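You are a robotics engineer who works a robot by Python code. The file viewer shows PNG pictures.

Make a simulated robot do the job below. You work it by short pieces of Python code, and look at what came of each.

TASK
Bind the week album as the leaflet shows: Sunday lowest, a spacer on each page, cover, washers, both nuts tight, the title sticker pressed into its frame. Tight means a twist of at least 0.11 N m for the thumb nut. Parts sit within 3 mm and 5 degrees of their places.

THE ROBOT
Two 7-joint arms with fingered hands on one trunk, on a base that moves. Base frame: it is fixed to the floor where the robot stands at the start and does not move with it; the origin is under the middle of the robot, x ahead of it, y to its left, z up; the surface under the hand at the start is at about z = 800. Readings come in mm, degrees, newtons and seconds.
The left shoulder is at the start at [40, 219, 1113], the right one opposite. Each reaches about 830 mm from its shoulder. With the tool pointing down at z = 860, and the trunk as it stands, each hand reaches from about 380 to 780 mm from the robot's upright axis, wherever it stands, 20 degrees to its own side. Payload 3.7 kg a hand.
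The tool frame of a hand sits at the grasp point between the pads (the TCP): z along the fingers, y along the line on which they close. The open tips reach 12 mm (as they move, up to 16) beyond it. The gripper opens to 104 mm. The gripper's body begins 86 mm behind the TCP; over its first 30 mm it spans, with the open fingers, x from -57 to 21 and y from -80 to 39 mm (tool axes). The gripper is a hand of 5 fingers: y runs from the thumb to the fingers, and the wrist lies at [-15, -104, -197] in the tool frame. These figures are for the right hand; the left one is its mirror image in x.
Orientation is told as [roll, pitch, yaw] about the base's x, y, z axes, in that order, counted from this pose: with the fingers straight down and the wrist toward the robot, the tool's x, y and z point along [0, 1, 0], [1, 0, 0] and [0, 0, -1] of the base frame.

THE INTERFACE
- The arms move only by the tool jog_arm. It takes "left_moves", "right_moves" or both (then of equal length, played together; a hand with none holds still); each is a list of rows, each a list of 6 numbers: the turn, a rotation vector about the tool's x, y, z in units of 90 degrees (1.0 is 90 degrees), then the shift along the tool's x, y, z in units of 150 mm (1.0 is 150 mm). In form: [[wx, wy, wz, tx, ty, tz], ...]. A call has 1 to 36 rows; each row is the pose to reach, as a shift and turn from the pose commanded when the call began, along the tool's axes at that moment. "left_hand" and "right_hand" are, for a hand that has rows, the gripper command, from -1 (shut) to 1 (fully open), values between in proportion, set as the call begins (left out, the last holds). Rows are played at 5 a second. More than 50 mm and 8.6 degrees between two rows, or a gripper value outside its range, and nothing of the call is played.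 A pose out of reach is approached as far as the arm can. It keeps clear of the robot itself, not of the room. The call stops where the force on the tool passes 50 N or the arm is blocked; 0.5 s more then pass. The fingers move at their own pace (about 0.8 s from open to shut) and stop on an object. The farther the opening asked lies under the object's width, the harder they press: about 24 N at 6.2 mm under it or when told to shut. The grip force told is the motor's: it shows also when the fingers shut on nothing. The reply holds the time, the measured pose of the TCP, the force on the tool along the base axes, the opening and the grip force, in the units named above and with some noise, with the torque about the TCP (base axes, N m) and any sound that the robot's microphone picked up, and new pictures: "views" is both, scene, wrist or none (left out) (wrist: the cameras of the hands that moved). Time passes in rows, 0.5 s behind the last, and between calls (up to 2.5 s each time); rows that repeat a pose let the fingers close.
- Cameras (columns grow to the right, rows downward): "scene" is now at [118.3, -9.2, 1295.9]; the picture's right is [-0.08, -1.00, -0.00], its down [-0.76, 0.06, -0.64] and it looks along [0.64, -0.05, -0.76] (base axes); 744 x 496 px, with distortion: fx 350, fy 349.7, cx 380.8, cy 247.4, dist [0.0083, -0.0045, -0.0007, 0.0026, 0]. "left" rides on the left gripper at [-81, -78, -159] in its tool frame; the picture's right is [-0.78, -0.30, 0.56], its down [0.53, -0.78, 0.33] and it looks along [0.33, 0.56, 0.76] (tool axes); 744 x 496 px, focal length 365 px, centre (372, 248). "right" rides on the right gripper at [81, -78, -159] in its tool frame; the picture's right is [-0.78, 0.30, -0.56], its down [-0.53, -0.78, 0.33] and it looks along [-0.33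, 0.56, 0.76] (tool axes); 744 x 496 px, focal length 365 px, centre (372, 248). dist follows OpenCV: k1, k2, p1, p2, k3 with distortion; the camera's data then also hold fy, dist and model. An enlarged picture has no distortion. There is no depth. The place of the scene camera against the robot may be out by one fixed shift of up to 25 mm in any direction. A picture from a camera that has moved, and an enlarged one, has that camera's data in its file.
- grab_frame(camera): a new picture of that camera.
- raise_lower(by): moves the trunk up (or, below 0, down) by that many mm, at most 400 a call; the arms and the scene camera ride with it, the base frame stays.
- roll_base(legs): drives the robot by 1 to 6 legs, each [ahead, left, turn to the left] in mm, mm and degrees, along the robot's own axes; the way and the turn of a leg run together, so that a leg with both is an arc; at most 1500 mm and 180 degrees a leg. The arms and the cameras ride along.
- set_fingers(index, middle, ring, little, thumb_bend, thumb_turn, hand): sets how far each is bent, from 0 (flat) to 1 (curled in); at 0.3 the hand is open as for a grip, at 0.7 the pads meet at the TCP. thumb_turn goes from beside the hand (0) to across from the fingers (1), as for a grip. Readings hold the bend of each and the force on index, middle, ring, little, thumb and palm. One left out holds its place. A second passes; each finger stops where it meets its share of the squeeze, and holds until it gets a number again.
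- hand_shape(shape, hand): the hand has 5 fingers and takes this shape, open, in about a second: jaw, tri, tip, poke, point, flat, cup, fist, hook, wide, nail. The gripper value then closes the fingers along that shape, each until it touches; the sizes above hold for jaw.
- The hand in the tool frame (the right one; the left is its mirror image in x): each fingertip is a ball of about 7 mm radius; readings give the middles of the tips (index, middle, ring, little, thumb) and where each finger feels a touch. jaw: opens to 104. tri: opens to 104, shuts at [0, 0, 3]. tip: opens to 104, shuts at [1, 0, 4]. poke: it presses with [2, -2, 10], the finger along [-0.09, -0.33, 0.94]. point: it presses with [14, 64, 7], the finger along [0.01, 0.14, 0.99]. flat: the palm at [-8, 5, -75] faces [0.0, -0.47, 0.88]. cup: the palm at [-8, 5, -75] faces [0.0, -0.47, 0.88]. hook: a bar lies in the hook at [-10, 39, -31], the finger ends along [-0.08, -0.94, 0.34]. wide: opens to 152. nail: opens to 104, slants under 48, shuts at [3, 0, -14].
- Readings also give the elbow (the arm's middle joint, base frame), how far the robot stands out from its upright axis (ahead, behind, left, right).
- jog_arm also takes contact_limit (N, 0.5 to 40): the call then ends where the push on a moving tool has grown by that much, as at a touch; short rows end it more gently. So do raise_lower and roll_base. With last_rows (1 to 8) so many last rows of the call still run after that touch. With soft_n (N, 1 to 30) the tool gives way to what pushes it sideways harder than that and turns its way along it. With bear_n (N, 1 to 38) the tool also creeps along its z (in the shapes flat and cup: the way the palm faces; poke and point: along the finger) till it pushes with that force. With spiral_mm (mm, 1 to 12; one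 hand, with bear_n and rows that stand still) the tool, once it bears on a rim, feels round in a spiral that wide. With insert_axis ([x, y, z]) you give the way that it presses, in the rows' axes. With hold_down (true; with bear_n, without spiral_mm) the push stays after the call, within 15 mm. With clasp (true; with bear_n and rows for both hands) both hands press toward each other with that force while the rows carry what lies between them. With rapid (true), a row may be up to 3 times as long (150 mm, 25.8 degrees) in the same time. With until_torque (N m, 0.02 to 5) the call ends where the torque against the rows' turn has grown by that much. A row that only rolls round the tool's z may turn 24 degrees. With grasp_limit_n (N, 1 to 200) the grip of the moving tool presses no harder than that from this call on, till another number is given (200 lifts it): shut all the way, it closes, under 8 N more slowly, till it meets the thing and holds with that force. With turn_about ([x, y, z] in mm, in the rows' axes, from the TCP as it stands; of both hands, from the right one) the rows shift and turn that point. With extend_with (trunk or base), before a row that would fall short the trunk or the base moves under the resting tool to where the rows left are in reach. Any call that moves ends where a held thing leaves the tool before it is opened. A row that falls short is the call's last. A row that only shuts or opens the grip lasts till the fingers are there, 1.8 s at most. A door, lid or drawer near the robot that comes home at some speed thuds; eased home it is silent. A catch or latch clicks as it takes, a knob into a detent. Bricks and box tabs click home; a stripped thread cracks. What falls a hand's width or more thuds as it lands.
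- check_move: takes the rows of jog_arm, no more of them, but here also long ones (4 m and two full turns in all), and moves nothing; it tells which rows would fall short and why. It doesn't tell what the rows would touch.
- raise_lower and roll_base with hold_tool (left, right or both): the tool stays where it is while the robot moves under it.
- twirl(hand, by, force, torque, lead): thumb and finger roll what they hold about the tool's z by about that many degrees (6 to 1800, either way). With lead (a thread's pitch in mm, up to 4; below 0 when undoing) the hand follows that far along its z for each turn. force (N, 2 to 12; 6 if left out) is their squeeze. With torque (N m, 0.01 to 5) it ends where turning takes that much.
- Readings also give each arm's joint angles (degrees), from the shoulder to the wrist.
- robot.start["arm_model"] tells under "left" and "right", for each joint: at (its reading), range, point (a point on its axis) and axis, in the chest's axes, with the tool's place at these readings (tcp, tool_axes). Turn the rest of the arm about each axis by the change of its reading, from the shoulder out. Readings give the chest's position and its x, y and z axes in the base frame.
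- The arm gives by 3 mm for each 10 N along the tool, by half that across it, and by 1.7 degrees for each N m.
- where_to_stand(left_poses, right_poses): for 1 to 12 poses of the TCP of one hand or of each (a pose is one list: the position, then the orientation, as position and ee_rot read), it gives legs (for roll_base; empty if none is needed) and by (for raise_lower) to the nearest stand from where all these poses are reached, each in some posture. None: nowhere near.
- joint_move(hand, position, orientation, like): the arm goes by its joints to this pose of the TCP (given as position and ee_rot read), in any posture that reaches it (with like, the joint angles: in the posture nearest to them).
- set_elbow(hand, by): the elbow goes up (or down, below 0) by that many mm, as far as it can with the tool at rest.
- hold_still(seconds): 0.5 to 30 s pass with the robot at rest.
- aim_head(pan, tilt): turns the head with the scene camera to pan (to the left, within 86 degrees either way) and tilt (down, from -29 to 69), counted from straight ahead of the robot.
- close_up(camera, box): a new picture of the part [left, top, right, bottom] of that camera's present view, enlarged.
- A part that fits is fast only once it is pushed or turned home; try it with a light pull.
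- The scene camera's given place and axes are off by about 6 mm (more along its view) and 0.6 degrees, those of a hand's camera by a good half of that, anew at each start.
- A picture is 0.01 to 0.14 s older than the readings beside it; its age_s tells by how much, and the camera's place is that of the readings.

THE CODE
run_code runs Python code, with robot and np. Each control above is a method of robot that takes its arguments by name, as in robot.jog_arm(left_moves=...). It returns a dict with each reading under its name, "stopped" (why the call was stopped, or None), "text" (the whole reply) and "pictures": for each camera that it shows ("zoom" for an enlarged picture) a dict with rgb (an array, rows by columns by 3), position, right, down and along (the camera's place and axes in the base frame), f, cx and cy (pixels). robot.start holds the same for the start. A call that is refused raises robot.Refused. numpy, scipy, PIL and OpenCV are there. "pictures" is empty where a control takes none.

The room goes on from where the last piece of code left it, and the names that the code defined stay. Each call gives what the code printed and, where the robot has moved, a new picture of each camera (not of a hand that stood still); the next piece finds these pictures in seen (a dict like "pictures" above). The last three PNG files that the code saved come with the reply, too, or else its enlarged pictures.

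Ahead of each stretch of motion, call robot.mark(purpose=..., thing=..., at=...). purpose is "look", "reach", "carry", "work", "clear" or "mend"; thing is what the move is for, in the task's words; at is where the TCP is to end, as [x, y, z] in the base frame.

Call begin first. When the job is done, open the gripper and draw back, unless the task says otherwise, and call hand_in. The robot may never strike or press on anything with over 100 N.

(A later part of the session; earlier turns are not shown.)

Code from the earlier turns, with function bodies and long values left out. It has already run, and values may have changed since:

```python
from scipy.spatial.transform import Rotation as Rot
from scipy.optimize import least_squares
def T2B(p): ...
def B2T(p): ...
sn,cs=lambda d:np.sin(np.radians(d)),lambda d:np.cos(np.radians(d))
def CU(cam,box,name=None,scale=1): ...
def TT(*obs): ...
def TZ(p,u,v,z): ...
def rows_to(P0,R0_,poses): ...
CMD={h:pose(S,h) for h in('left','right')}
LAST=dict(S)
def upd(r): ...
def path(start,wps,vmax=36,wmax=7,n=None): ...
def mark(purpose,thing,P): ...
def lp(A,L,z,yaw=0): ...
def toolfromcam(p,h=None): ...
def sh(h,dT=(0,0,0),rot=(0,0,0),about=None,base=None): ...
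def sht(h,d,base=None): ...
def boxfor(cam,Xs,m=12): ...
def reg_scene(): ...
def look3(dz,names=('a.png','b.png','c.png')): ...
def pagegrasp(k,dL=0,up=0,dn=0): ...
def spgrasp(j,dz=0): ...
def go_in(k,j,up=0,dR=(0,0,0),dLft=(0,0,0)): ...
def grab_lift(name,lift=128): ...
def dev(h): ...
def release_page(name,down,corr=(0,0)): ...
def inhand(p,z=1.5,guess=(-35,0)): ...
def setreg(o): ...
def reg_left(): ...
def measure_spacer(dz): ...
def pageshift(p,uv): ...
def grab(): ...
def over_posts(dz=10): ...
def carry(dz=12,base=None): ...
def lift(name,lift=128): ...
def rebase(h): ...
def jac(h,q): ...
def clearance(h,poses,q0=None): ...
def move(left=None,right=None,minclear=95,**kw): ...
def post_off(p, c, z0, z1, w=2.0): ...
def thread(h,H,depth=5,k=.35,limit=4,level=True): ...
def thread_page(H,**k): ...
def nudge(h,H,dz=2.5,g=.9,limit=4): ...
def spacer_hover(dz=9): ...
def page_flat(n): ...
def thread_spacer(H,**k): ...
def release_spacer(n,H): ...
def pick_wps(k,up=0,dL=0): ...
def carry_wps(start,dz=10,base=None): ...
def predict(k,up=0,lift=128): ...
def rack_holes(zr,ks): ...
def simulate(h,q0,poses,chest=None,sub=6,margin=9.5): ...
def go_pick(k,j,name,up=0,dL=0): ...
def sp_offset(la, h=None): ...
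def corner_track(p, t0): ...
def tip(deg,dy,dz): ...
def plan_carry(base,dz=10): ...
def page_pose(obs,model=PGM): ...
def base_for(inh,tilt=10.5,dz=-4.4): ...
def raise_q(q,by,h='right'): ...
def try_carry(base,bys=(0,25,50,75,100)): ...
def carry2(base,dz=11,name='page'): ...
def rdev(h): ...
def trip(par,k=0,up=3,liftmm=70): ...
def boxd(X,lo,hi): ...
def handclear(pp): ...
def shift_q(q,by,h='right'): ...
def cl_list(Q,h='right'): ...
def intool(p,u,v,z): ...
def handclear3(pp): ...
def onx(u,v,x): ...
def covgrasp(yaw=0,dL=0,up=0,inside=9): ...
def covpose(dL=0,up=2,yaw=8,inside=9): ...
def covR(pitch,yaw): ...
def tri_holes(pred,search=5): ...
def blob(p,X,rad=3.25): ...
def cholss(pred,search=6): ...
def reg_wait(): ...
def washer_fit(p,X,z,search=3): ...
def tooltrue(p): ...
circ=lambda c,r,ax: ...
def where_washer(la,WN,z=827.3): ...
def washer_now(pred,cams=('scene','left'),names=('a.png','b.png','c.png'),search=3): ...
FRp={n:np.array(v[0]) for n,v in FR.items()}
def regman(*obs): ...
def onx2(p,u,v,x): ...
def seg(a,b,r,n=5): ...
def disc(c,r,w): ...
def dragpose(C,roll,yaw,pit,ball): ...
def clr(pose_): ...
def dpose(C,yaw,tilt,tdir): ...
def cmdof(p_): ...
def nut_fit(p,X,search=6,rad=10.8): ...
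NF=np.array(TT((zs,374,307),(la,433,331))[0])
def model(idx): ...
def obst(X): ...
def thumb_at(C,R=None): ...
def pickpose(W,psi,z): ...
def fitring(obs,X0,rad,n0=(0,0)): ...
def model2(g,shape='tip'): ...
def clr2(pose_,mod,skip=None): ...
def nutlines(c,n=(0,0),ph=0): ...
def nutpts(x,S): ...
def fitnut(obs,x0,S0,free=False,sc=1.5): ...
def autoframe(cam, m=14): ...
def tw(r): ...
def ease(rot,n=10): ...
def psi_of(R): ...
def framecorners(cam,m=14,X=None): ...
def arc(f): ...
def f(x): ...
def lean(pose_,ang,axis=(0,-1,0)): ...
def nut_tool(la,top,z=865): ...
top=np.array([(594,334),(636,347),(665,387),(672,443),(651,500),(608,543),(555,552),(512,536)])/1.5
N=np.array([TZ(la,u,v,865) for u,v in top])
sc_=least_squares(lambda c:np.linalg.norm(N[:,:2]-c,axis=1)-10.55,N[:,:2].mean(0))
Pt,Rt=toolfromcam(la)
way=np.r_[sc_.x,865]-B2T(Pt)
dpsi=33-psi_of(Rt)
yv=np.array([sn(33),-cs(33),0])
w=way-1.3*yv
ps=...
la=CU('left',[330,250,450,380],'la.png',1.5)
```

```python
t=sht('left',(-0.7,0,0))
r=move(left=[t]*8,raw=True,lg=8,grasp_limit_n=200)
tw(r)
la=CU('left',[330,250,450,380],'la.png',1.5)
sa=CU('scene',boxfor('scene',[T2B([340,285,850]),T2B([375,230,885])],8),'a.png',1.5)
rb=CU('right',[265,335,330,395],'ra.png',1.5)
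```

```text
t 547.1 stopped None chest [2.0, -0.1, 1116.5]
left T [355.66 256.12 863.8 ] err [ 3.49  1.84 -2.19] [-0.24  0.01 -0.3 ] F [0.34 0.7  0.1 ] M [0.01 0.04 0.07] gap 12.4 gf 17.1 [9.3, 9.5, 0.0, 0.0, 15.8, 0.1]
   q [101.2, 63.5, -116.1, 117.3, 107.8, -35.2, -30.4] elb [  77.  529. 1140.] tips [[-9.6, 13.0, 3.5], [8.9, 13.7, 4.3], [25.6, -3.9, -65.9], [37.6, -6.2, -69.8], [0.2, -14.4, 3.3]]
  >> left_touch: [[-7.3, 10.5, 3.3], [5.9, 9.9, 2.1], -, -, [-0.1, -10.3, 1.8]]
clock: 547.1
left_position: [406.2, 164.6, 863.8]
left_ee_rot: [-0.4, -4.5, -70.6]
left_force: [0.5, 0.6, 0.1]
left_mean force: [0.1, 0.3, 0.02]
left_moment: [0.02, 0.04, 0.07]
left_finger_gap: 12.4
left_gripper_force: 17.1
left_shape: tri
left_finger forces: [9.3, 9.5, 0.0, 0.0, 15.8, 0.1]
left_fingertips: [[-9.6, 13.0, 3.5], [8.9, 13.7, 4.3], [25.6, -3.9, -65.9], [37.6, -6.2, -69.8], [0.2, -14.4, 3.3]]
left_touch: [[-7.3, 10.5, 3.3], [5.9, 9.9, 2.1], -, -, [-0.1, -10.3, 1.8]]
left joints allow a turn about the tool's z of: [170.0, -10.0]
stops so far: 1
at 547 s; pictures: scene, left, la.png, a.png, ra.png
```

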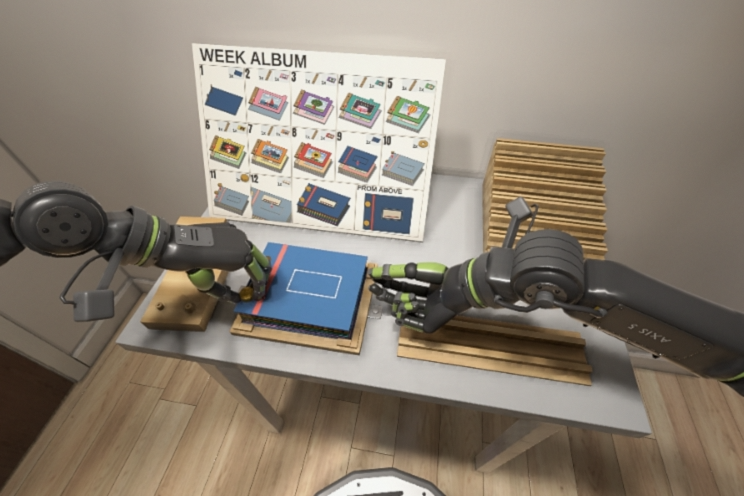

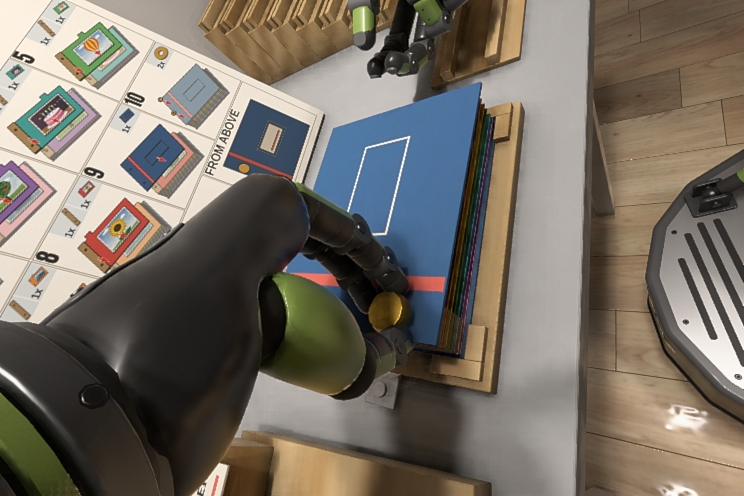

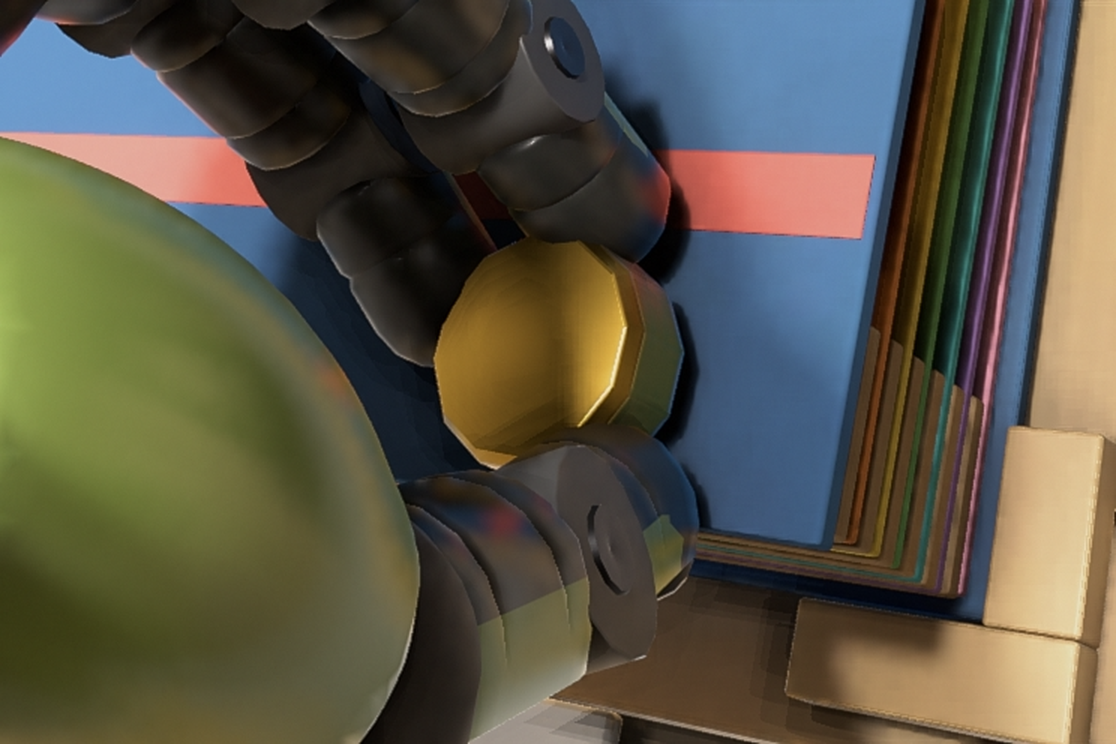

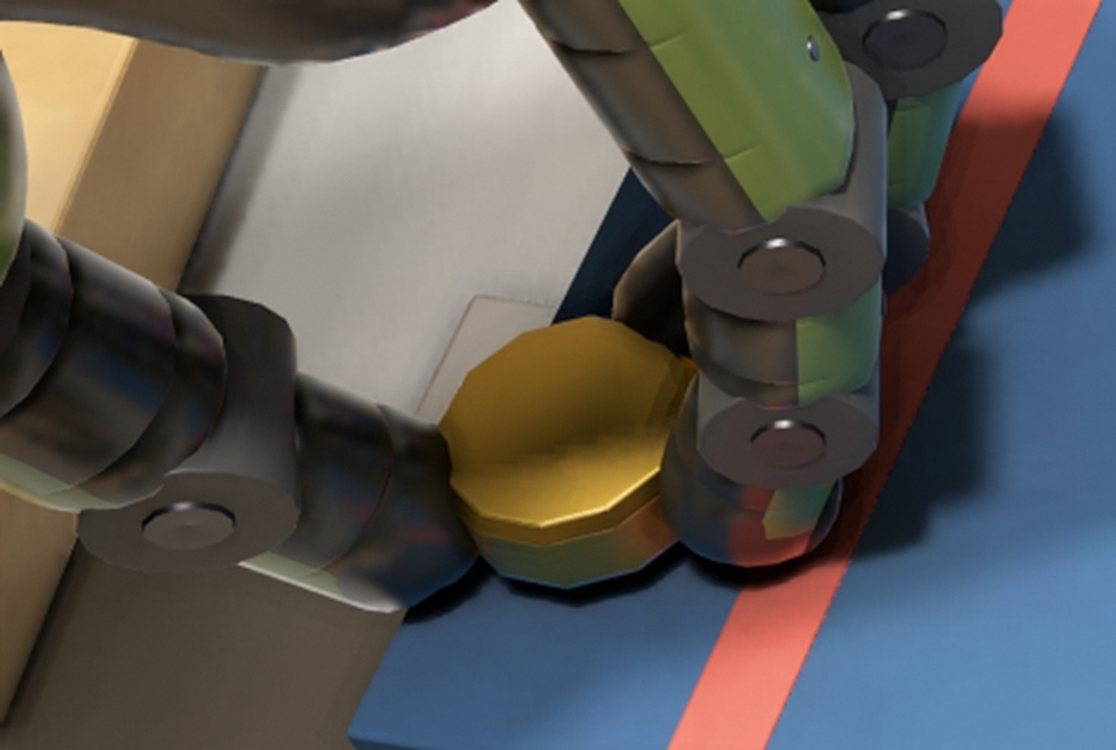

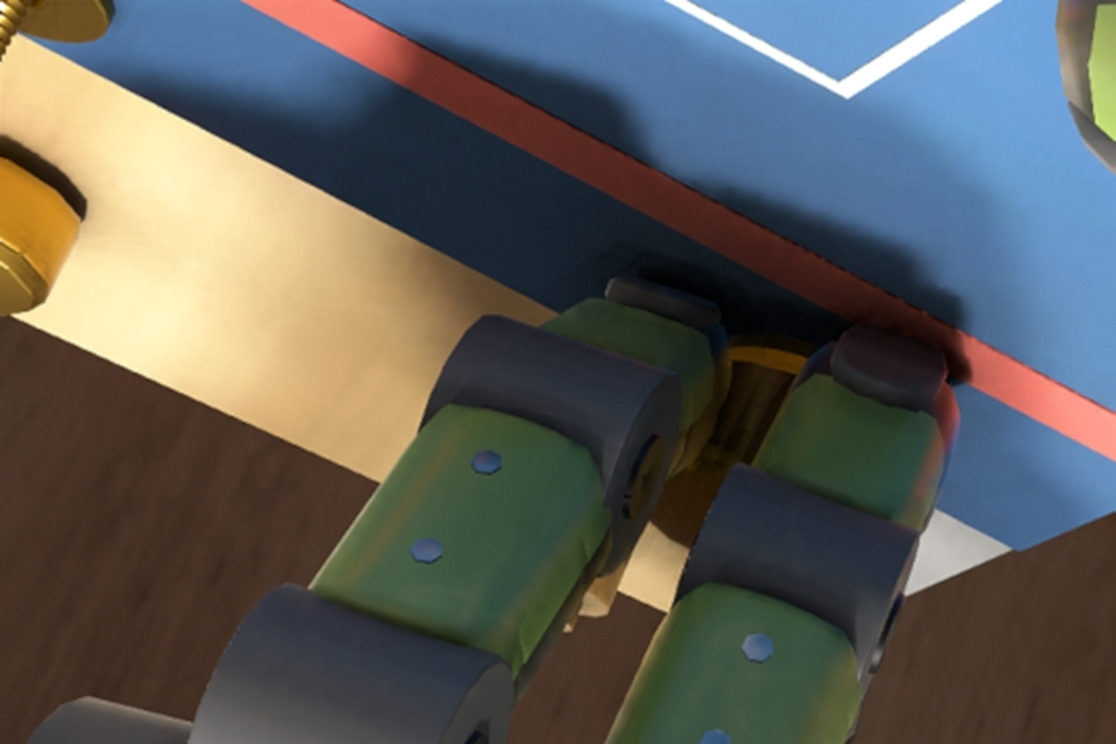

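```python
c=CMD['left'][0]+CMD['left'][1]@np.array([0,1.5,2.5])
ps=[sh('left',rot=(0,0,-a),about=c) for a in np.arange(1.5,9.1,1.5)]
mark('work','thumb nut',ps[-1][0])
r=move(left=ps,raw=True,until_torque=0.14)
tw(r)
la=CU('left',[330,250,450,380],'la.png',1.5)
sa=CU('scene',boxfor('scene',[T2B([340,285,850]),T2B([375,230,885])],8),'a.png',1.5)
rb=CU('right',[265,335,330,395],'ra.png',1.5)
```

```text
t 548.6 stopped None chest [2.8, 0.4, 1115.6]
left T [355.28 256.85 865.8 ] err [ 2.87  2.45 -0.19] [-0.07 -0.31 -0.37] F [ 3.  -0.5  0.3] M [0.05 0.02 0.12] gap 12.5 gf 17.6 [9.8, 11.2, 0.0, 0.0, 15.3, 0.0]
   q [97.8, 62.2, -111.6, 113.2, 116.9, -41.3, -45.5] elb [  81.  524. 1132.] tips [[-9.6, 13.0, 3.5], [9.1, 11.7, 2.9], [25.6, -3.9, -65.9], [37.6, -6.2, -69.8], [-2.2, -15.3, 3.8]]
  >> left_touch: [[-7.7, 10.1, 3.1], [5.9, 10.2, 2.5], -, -, [-2.1, -10.5, 2.8]]
clock: 548.6
left_position: [406.0, 165.4, 865.8]
left_ee_rot: [0.0, -4.5, -79.7]
left_force: [2.8, -1.2, 0.3]
left_moment: [0.05, 0.01, 0.12]
left_finger_gap: 12.5
left_gripper_force: 17.6
left_shape: tri
left_finger forces: [9.8, 11.2, 0.0, 0.0, 15.3, 0.0]
left_fingertips: [[-9.6, 13.0, 3.5], [9.1, 11.7, 2.9], [25.6, -3.9, -65.9], [37.6, -6.2, -69.8], [-2.2, -15.3, 3.8]]
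left_touch: [[-7.7, 10.1, 3.1], [5.9, 10.2, 2.5], -, -, [-2.1, -10.5, 2.8]]
left joints allow a turn about the tool's z of: [160.0, -20.0]
stops so far: 1
at 549 s; pictures: scene, left, la.png, a.png, ra.png
```

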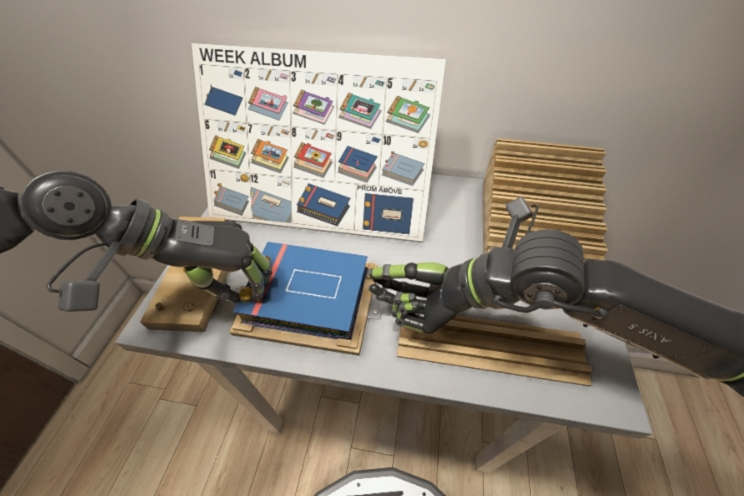

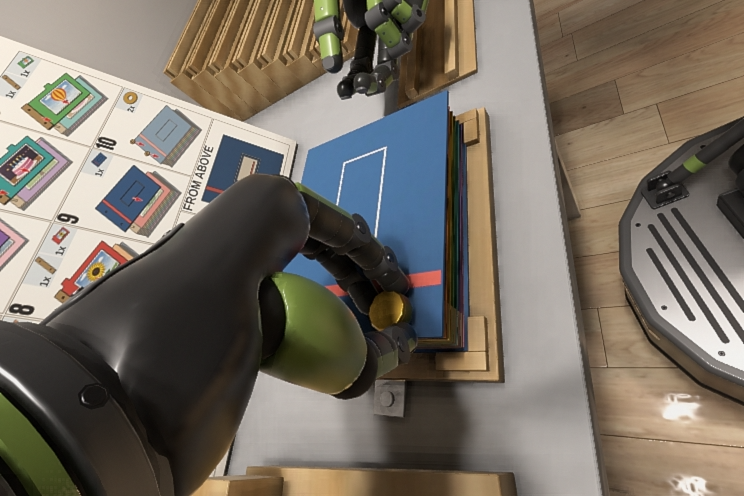

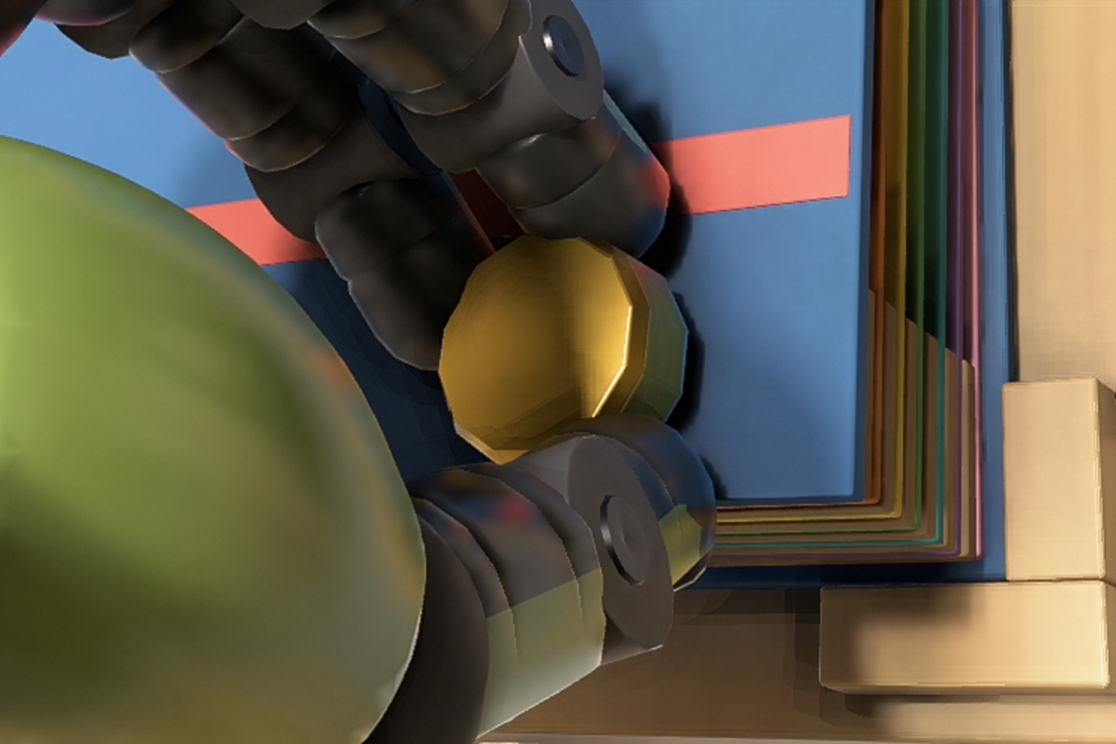

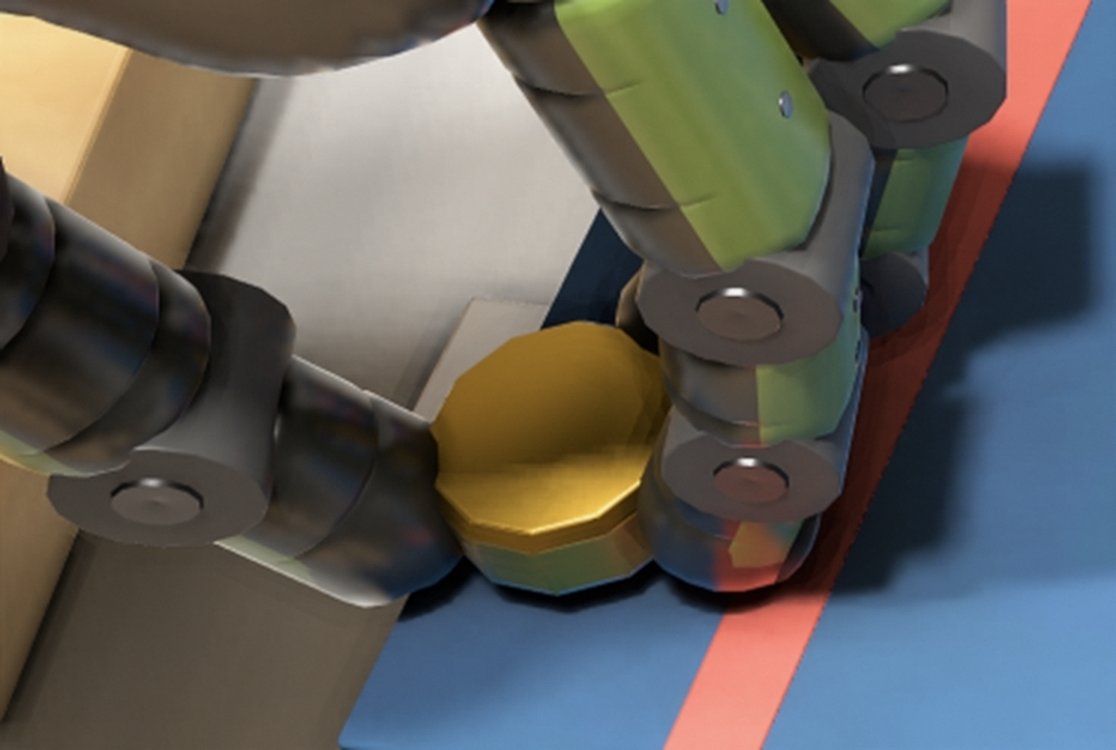

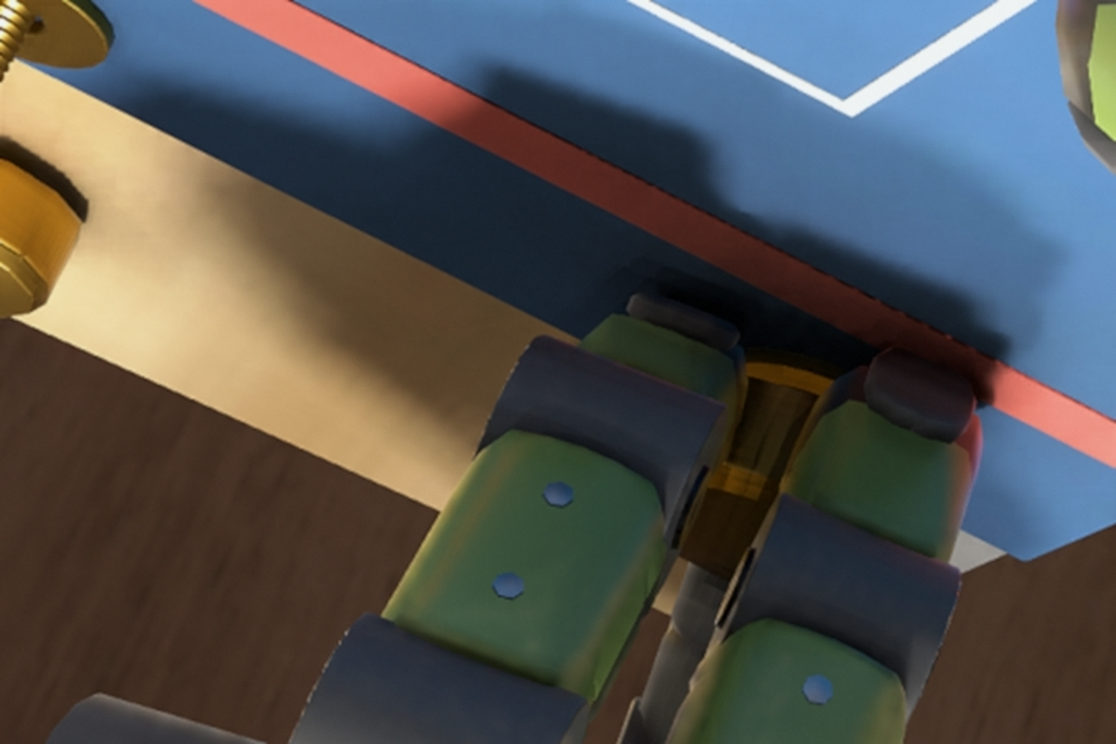

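```python
Ms=[]
for i in range(2):
    r=upd(robot.hold_still(seconds=0.5));Ms.append(r['left_moment']);print(r['left_moment'],r['left_force'],r.get('left_mean force'),r['left_finger forces'],r['left_fingertips'][4])
print([k for k in r if 'mean' in k or 'moment' in k])
```

```text
[0.03, 0.07, 0.14] [3.6, -1.3, 0.2] [2.74, -1.02, -0.27] [9.9, 11.6, 0.0, 0.0, 15.6, 0.0] [-2.2, -15.3, 3.8]
[0.03, 0.0, 0.16] [2.4, -1.5, 0.4] [2.9, -1.15, 0.06] [9.8, 12.2, 0.1, 0.0, 16.1, 0.0] [-2.2, -15.3, 3.8]
['left_mean force', 'left_moment', 'right_mean force', 'right_moment']
at 550 s; pictures: scene
```

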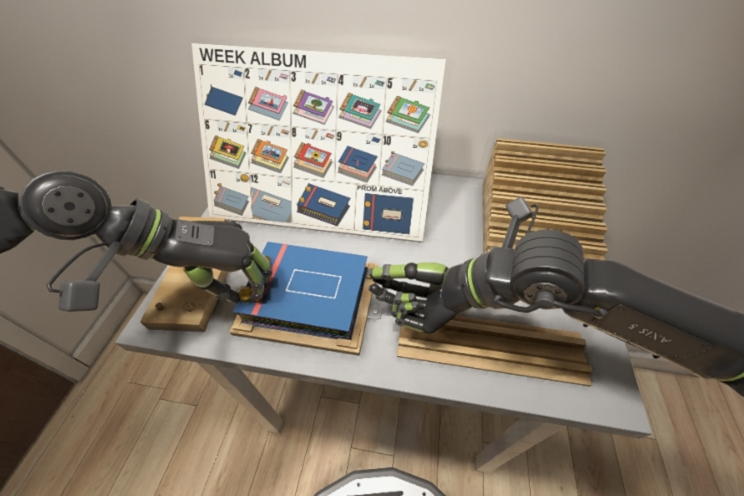

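```python
sn_=CU('scene',boxfor('scene',[T2B([390,405,826]),T2B([425,365,840])],8),'a.png',1.5)
m=model2(36)
def leanpose(N,z,psi,th):
    P,R=lp(N[0],N[1],z,psi);R2=Rot.from_rotvec(np.radians(th)*R[:,1]).as_matrix()@R
    return (P-R2@np.array([0,0,3.5]),R2)   # z is the height of the tips' middles
for psi in (-20,-10,0,10,20,30):
    for th_ in (-15,-25,-35,15,25,35):
        pp=leanpose(NF,834,psi,th_)
        if B2T(pp[1][:,2])[0]>0: 
            o=clr2(pp,m);print(psi,th_,{k:o[k] for k in('block','sticker','top','peg')},B2T(pp[1][:,2]).round(2))
```

```text
-20 15 {'block': 15.6, 'sticker': 7.3, 'top': -0.8, 'peg': 39.5} [ 0.24 -0.09 -0.97]
-20 25 {'block': 17.9, 'sticker': 14.8, 'top': -1.1, 'peg': 35.9} [ 0.4  -0.14 -0.91]
-20 35 {'block': 20.0, 'sticker': 18.9, 'top': -1.4, 'peg': 29.9} [ 0.54 -0.2  -0.82]
-10 15 {'block': 16.6, 'sticker': 3.5, 'top': -0.8, 'peg': 45.1} [ 0.25 -0.04 -0.97]
-10 25 {'block': 24.6, 'sticker': 11.6, 'top': -1.1, 'peg': 40.1} [ 0.42 -0.07 -0.91]
-10 35 {'block': 25.4, 'sticker': 19.6, 'top': -1.4, 'peg': 33.0} [ 0.56 -0.1  -0.82]
0 15 {'block': 13.1, 'sticker': 0.4, 'top': -0.8, 'peg': 50.5} [ 0.26 -0.   -0.97]
0 25 {'block': 21.2, 'sticker': 8.4, 'top': -1.1, 'peg': 45.5} [ 0.42 -0.   -0.91]
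0 35 {'block': 29.4, 'sticker': 16.4, 'top': -1.4, 'peg': 38.0} [ 0.57  0.   -0.82]
10 15 {'block': 9.9, 'sticker': 0.1, 'top': -0.8, 'peg': 55.5} [ 0.25  0.04 -0.97]
10 25 {'block': 18.1, 'sticker': 6.0, 'top': -1.1, 'peg': 51.6} [ 0.42  0.07 -0.91]
10 35 {'block': 26.3, 'sticker': 13.6, 'top': -1.4, 'peg': 44.1} [ 0.56  0.1  -0.82]
20 15 {'block': 7.6, 'sticker': -0.3, 'top': -0.8, 'peg': 50.0} [ 0.24  0.09 -0.97]
20 25 {'block': 15.7, 'sticker': 4.7, 'top': -1.1, 'peg': 44.8} [ 0.4   0.14 -0.91]
20 35 {'block': 23.7, 'sticker': 11.4, 'top': -1.4, 'peg': 36.6} [ 0.54  0.2  -0.82]
30 15 {'block': 5.9, 'sticker': -1.7, 'top': -0.8, 'peg': 42.7} [ 0.22  0.13 -0.97]
30 25 {'block': 13.6, 'sticker': 4.4, 'top': -1.1, 'peg': 38.4} [ 0.37  0.21 -0.91]
30 35 {'block': 21.1, 'sticker': 9.8, 'top': -1.4, 'peg': 30.3} [ 0.5   0.29 -0.82]
at 550 s; pictures: a.png
```

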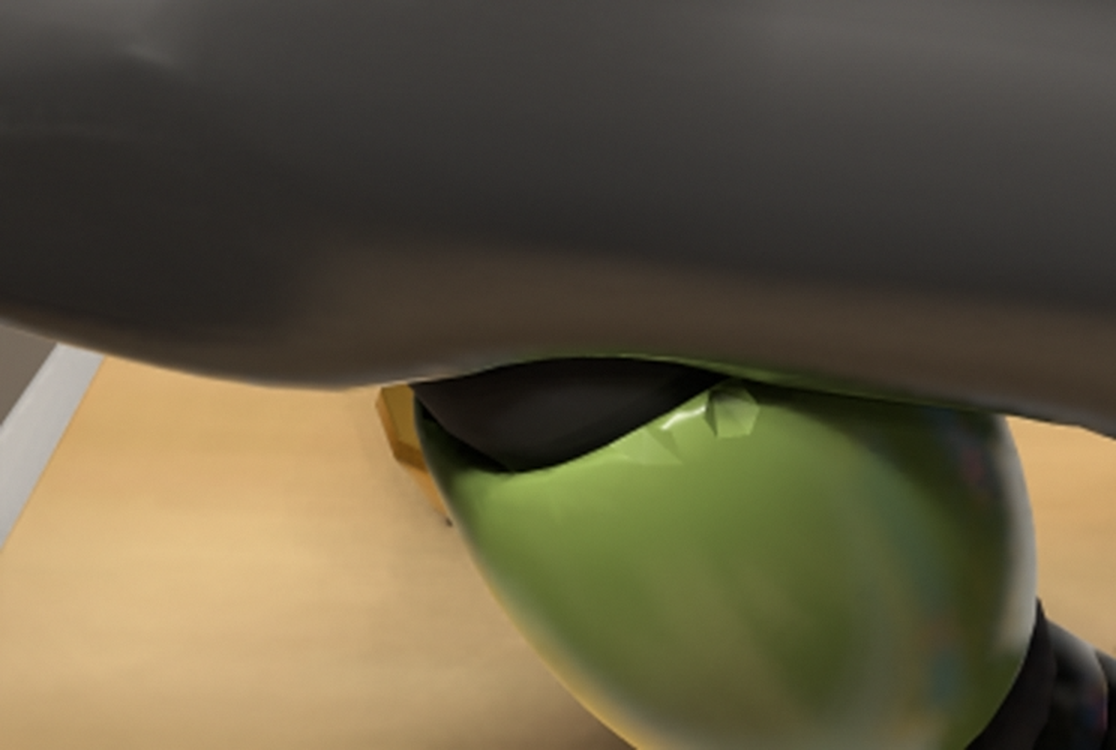

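```python
hov=leanpose([396,383],880,0,33)
pre=[sh('left',rot=(0,0,2),about=c),sh('left',rot=(0,0,4),about=c),sh('left',(0,0,.5),rot=(0,0,5),about=c)]
pp=pre+path(pre[-1],[sh('left',(0,0,22),rot=(0,0,5),about=c),leanpose([378,330],897,12,18),hov],36,7)
print(len(pp),robot.check_move(left_moves=rows_to(*CMD['left'],pp))['text'])
print([min(v for k,v in clr2(p_,model2(36)).items() if k in('block','sticker')) for p_ in pp],clr2(hov,model2(100)))
print([min(v for k,v in clr2(leanpose(np.array([396,383])*(1-f)+NF[:2]*f,880-46*f,0,33),model2(36)).items() if k in('block','sticker')) for f in np.linspace(0,1,6)])
mark('clear','thumb nut',pp[4][0])
r=move(left=pp[:3],raw=True,lg=36,grasp_limit_n=30,quiet=True)
print(r['left_finger forces'],r['left_finger_gap'])
mark('reach','thumb nut',leanpose(NF,834,0,33)[0])
r=move(left=pp[3:],raw=True)
r=upd(robot.hand_shape(shape='tip',hand='left'))
p=reg_scene()
s1=CU('scene',[215,215,395,360],'s1.png',1.6)
la=CU('left',[330,230,480,380],'la.png',1.5)
rb=CU('right',[225,325,290,390],'ra.png',1.5)
```

```text
12 every row is in reach
left fingertips at the last pose, as now bent (base frame): [[468.0, 268.0, 872.0], [484.0, 266.0, 884.0], [464.0, 287.0, 950.0], [472.0, 287.0, 960.0], [481.0, 294.0, 877.0]]
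[90.9, 90.9, 91.1, 98.2, 99.7, 90.0, 75.3, 64.4, 54.1, 42.4, 34.0, 29.9] {'block': 43.3, 'sticker': 35.2, 'peg': 63.0, 'top': 44.7, 'NN': 45.6, 'NF': 44.3}
[29.9, 26.1, 24.1, 24.5, 22.6, 14.8]
[0.1, 0.0, 0.0, 0.0, 0.0, 0.0] 37.6
t 553.5 stopped None chest [2.0, 1.3, 1114.8]
left T [396.53 385.28 882.6 ] err [ 2.44  2.28 -0.34] [-0.5  0.  -0.5] F [ 0.04 -0.61 -0.4 ] M [-0.05 -0.01 -0.01] gap 36.9 gf 0.1 [0.0, 0.0, 0.0, 0.0, 0.1, 0.0]
   q [90.8, 74.2, -101.9, 101.3, 129.9, -47.2, -108.5] elb [  22.  538. 1115.] tips [[-8.0, 24.9, 4.4], [9.5, 24.4, 4.1], [24.8, -7.1, -54.9], [37.3, -7.6, -62.1], [-0.1, -25.8, 2.9]]
scene reg [ 0.04  0.05 -0.02 -0.    0.   -0.  ] {'c1': 1.2, 'c2': 0.1, 'c3': 0.1, 'jNL': 0.1}
at 554 s; pictures: scene, left, s1.png, la.png, ra.png
```

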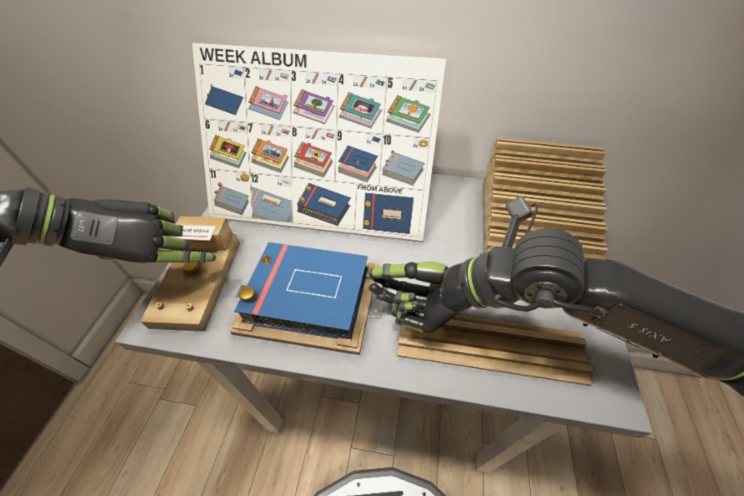

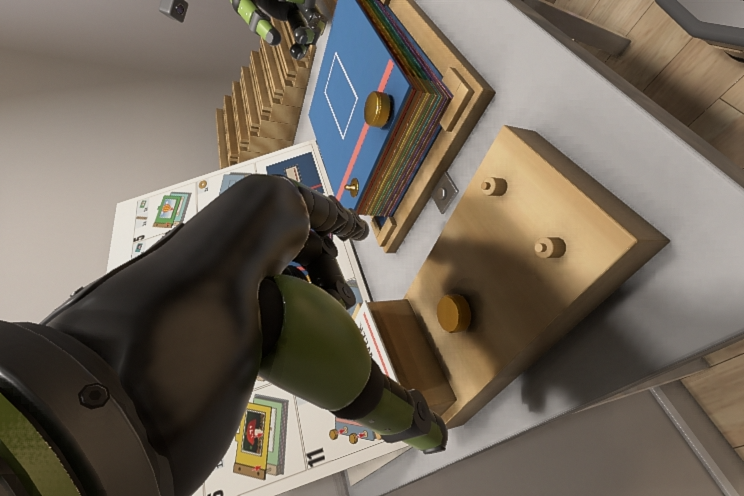

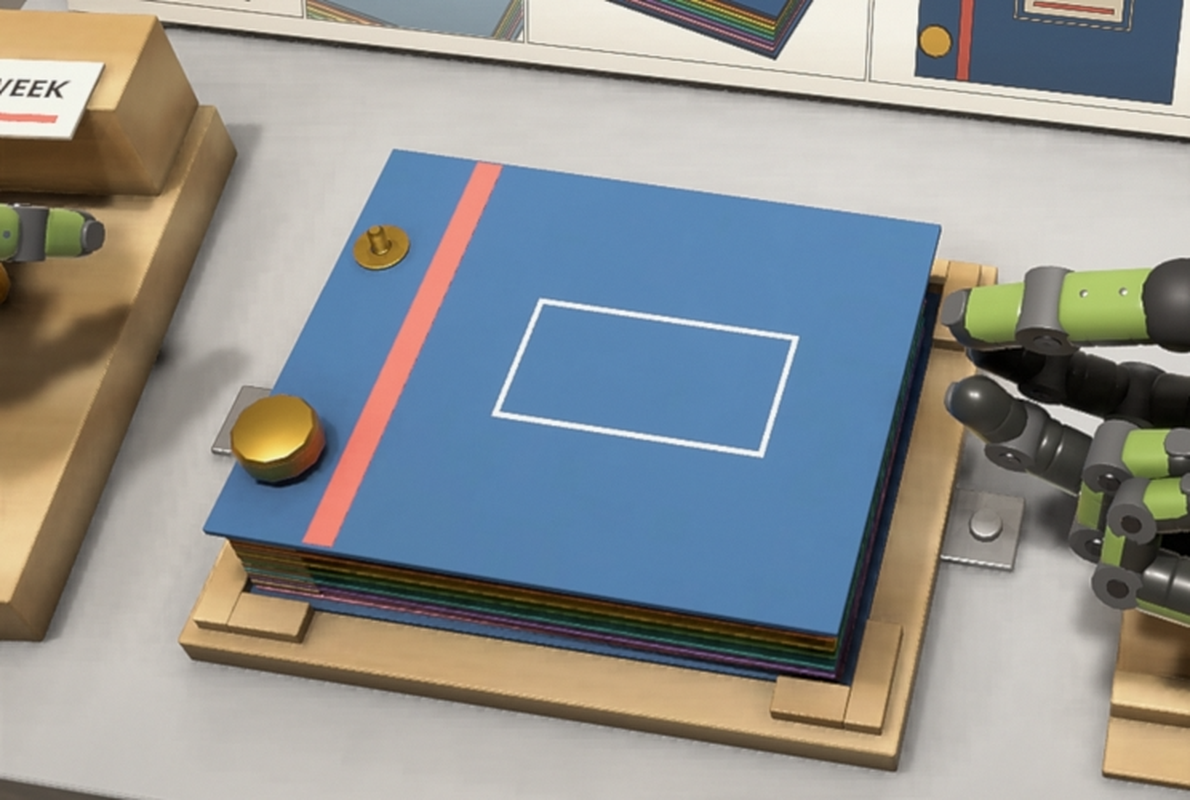

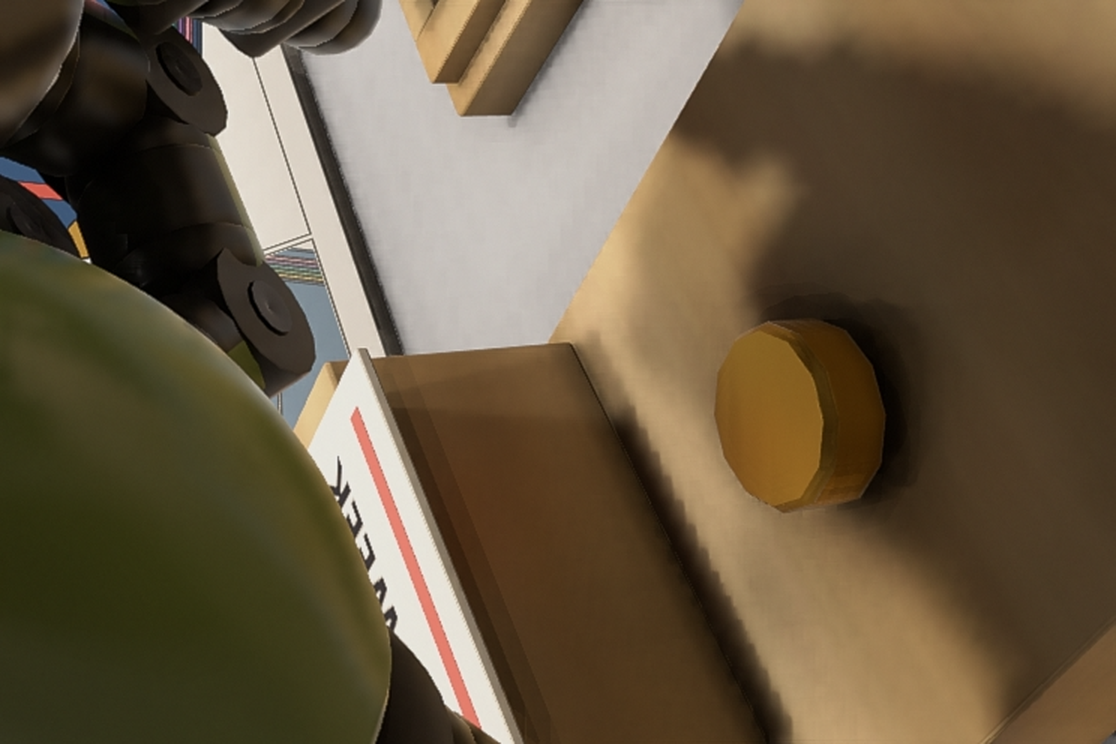

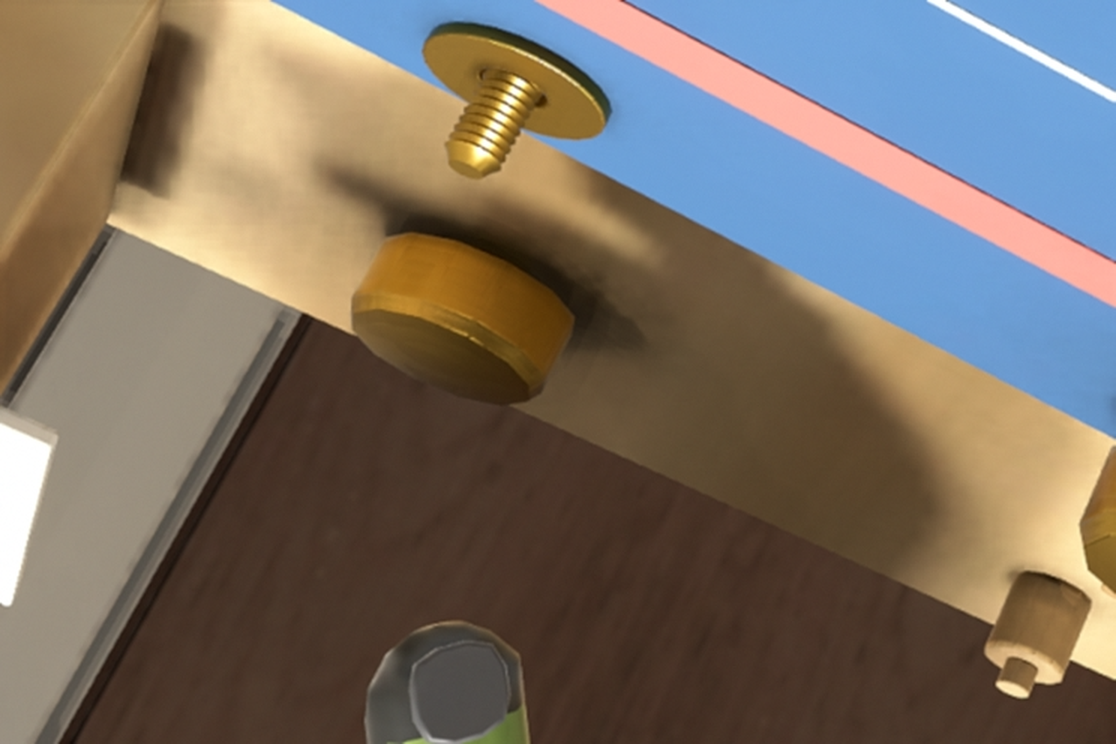

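```python
ps_,C=framecorners('scene')
new={n:TZ(ps_,*C[i],FRp[n][2]) for i,n in enumerate(['fTL','fTR','fBR','fBL'])}
for n in new: print(n,new[n])
FR0=dict(FRp)
FRp.update(new)
sp=CU('scene',boxfor('scene',[T2B([415,270,850]),T2B([436,245,865])],4),'a.png',1.5)
autoframe('right')
top=np.array([(716,414),(718,375),(734,341),(760,330),(787,342),(809,376),(823,419),(820,465),(803,497),(776,506),(748,491),(725,456)])/1.5
cN,way=nut_tool(la,top,836.8)
```

```text
fTL [414.68 205.42 853.73]
fTR [413.38 129.13 853.87]
fBR [373.46 129.89 853.54]
fBL [374.63 206.2  853.53]
right reg [-0.05  0.59  1.38 -0.01  0.02 -0.25] [0.1 0.5 0.6 0.2]
nut [407.12 385.66 836.8 ] r 10.42 phase 28.3 tcp [397.97 386.63 882.07] tool [-16.93   0.7   42.97] psi -0.3
at 554 s; pictures: a.png
```

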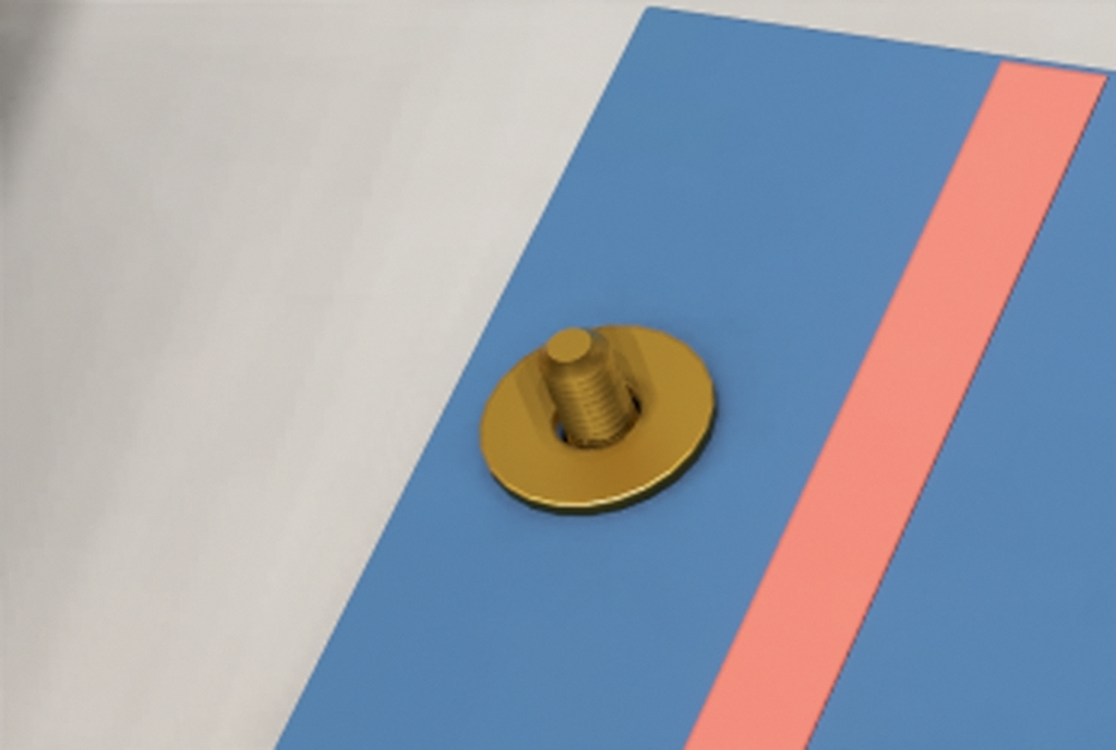

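```python
PFn=TZ(sp,568/1.5,344/1.5,862.47);print(PFn,TT((sp,568/1.5,344/1.5),(rb,472/1.5,172/1.5)))
FRp['PF']=PFn;NF=np.array([407.1,385.7,834])
Pt,Rt=toolfromcam(la);off=B2T(Pt-CMD['left'][0]);print(off)
tg=leanpose(NF[:2]-off[:2],835.5-off[2],-16,33)
mid=leanpose(np.array([401,385])-off[:2],858,-13,33)
pp=[CMD['left']]*1+path(CMD['left'],[mid,tg],11,4)
print(len(pp),[min(v for k,v in clr2((p_[0]+T2B(off),p_[1]),model2(40)).items() if k in('block','sticker','NF')) for p_ in pp])
print(robot.check_move(left_moves=rows_to(*CMD['left'],pp))['text'])
r=move(left=pp,raw=True,lg=36,grasp_limit_n=30)
la=CU('left',[330,250,450,380],'la.png',1.5)
p=reg_scene()
sa=CU('scene',boxfor('scene',[T2B([390,410,826]),T2B([425,360,850])],8),'a.png',1.5)
rb=CU('right',[225,325,290,390],'ra.png',1.5)
```

```text
[424.85 256.49 862.47] (array([424.41, 256.23, 862.56]), array([0.32, 0.32]))
[ 3.87  3.63 -0.87]
8 [25.4, 24.1, 21.8, 19.4, 16.8, 8.8, 3.4, 0.0]
every row is in reach
left fingertips at the last pose, as now bent (base frame): [[456.0, 226.0, 836.0], [473.0, 289.0, 878.0], [480.0, 288.0, 897.0], [486.0, 286.0, 910.0], [515.0, 328.0, 836.0]]
t 557.7 stopped None chest [1.7, 0.6, 1112.0]
left T [406.14 381.75 839.4 ] err [ 4.75 -0.84  0.1 ] [-0.54 -0.05 -0.1 ] F [-0.1  -0.02 -0.3 ] M [-0.01 -0.    0.01] gap 36.3 gf 0.0 [0.0, 0.1, 0.0, 0.0, 0.0, 0.1]
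   q [85.7, 65.8, -102.8, 87.6, 139.9, -58.1, -131.5] elb [  64.  532. 1096.] tips [[0.3, 25.7, 4.1], [9.1, -3.9, -46.4], [24.6, -7.0, -55.4], [35.9, -8.6, -61.7], [0.2, -27.1, 3.0]]
scene reg [ 0.03  0.06 -0.03 -0.01  0.   -0.  ] {'c1': 1.3, 'c2': 0.2, 'c3': 0.1, 'jNL': 0.1}
at 558 s; pictures: scene, left, la.png, a.png, ra.png
```

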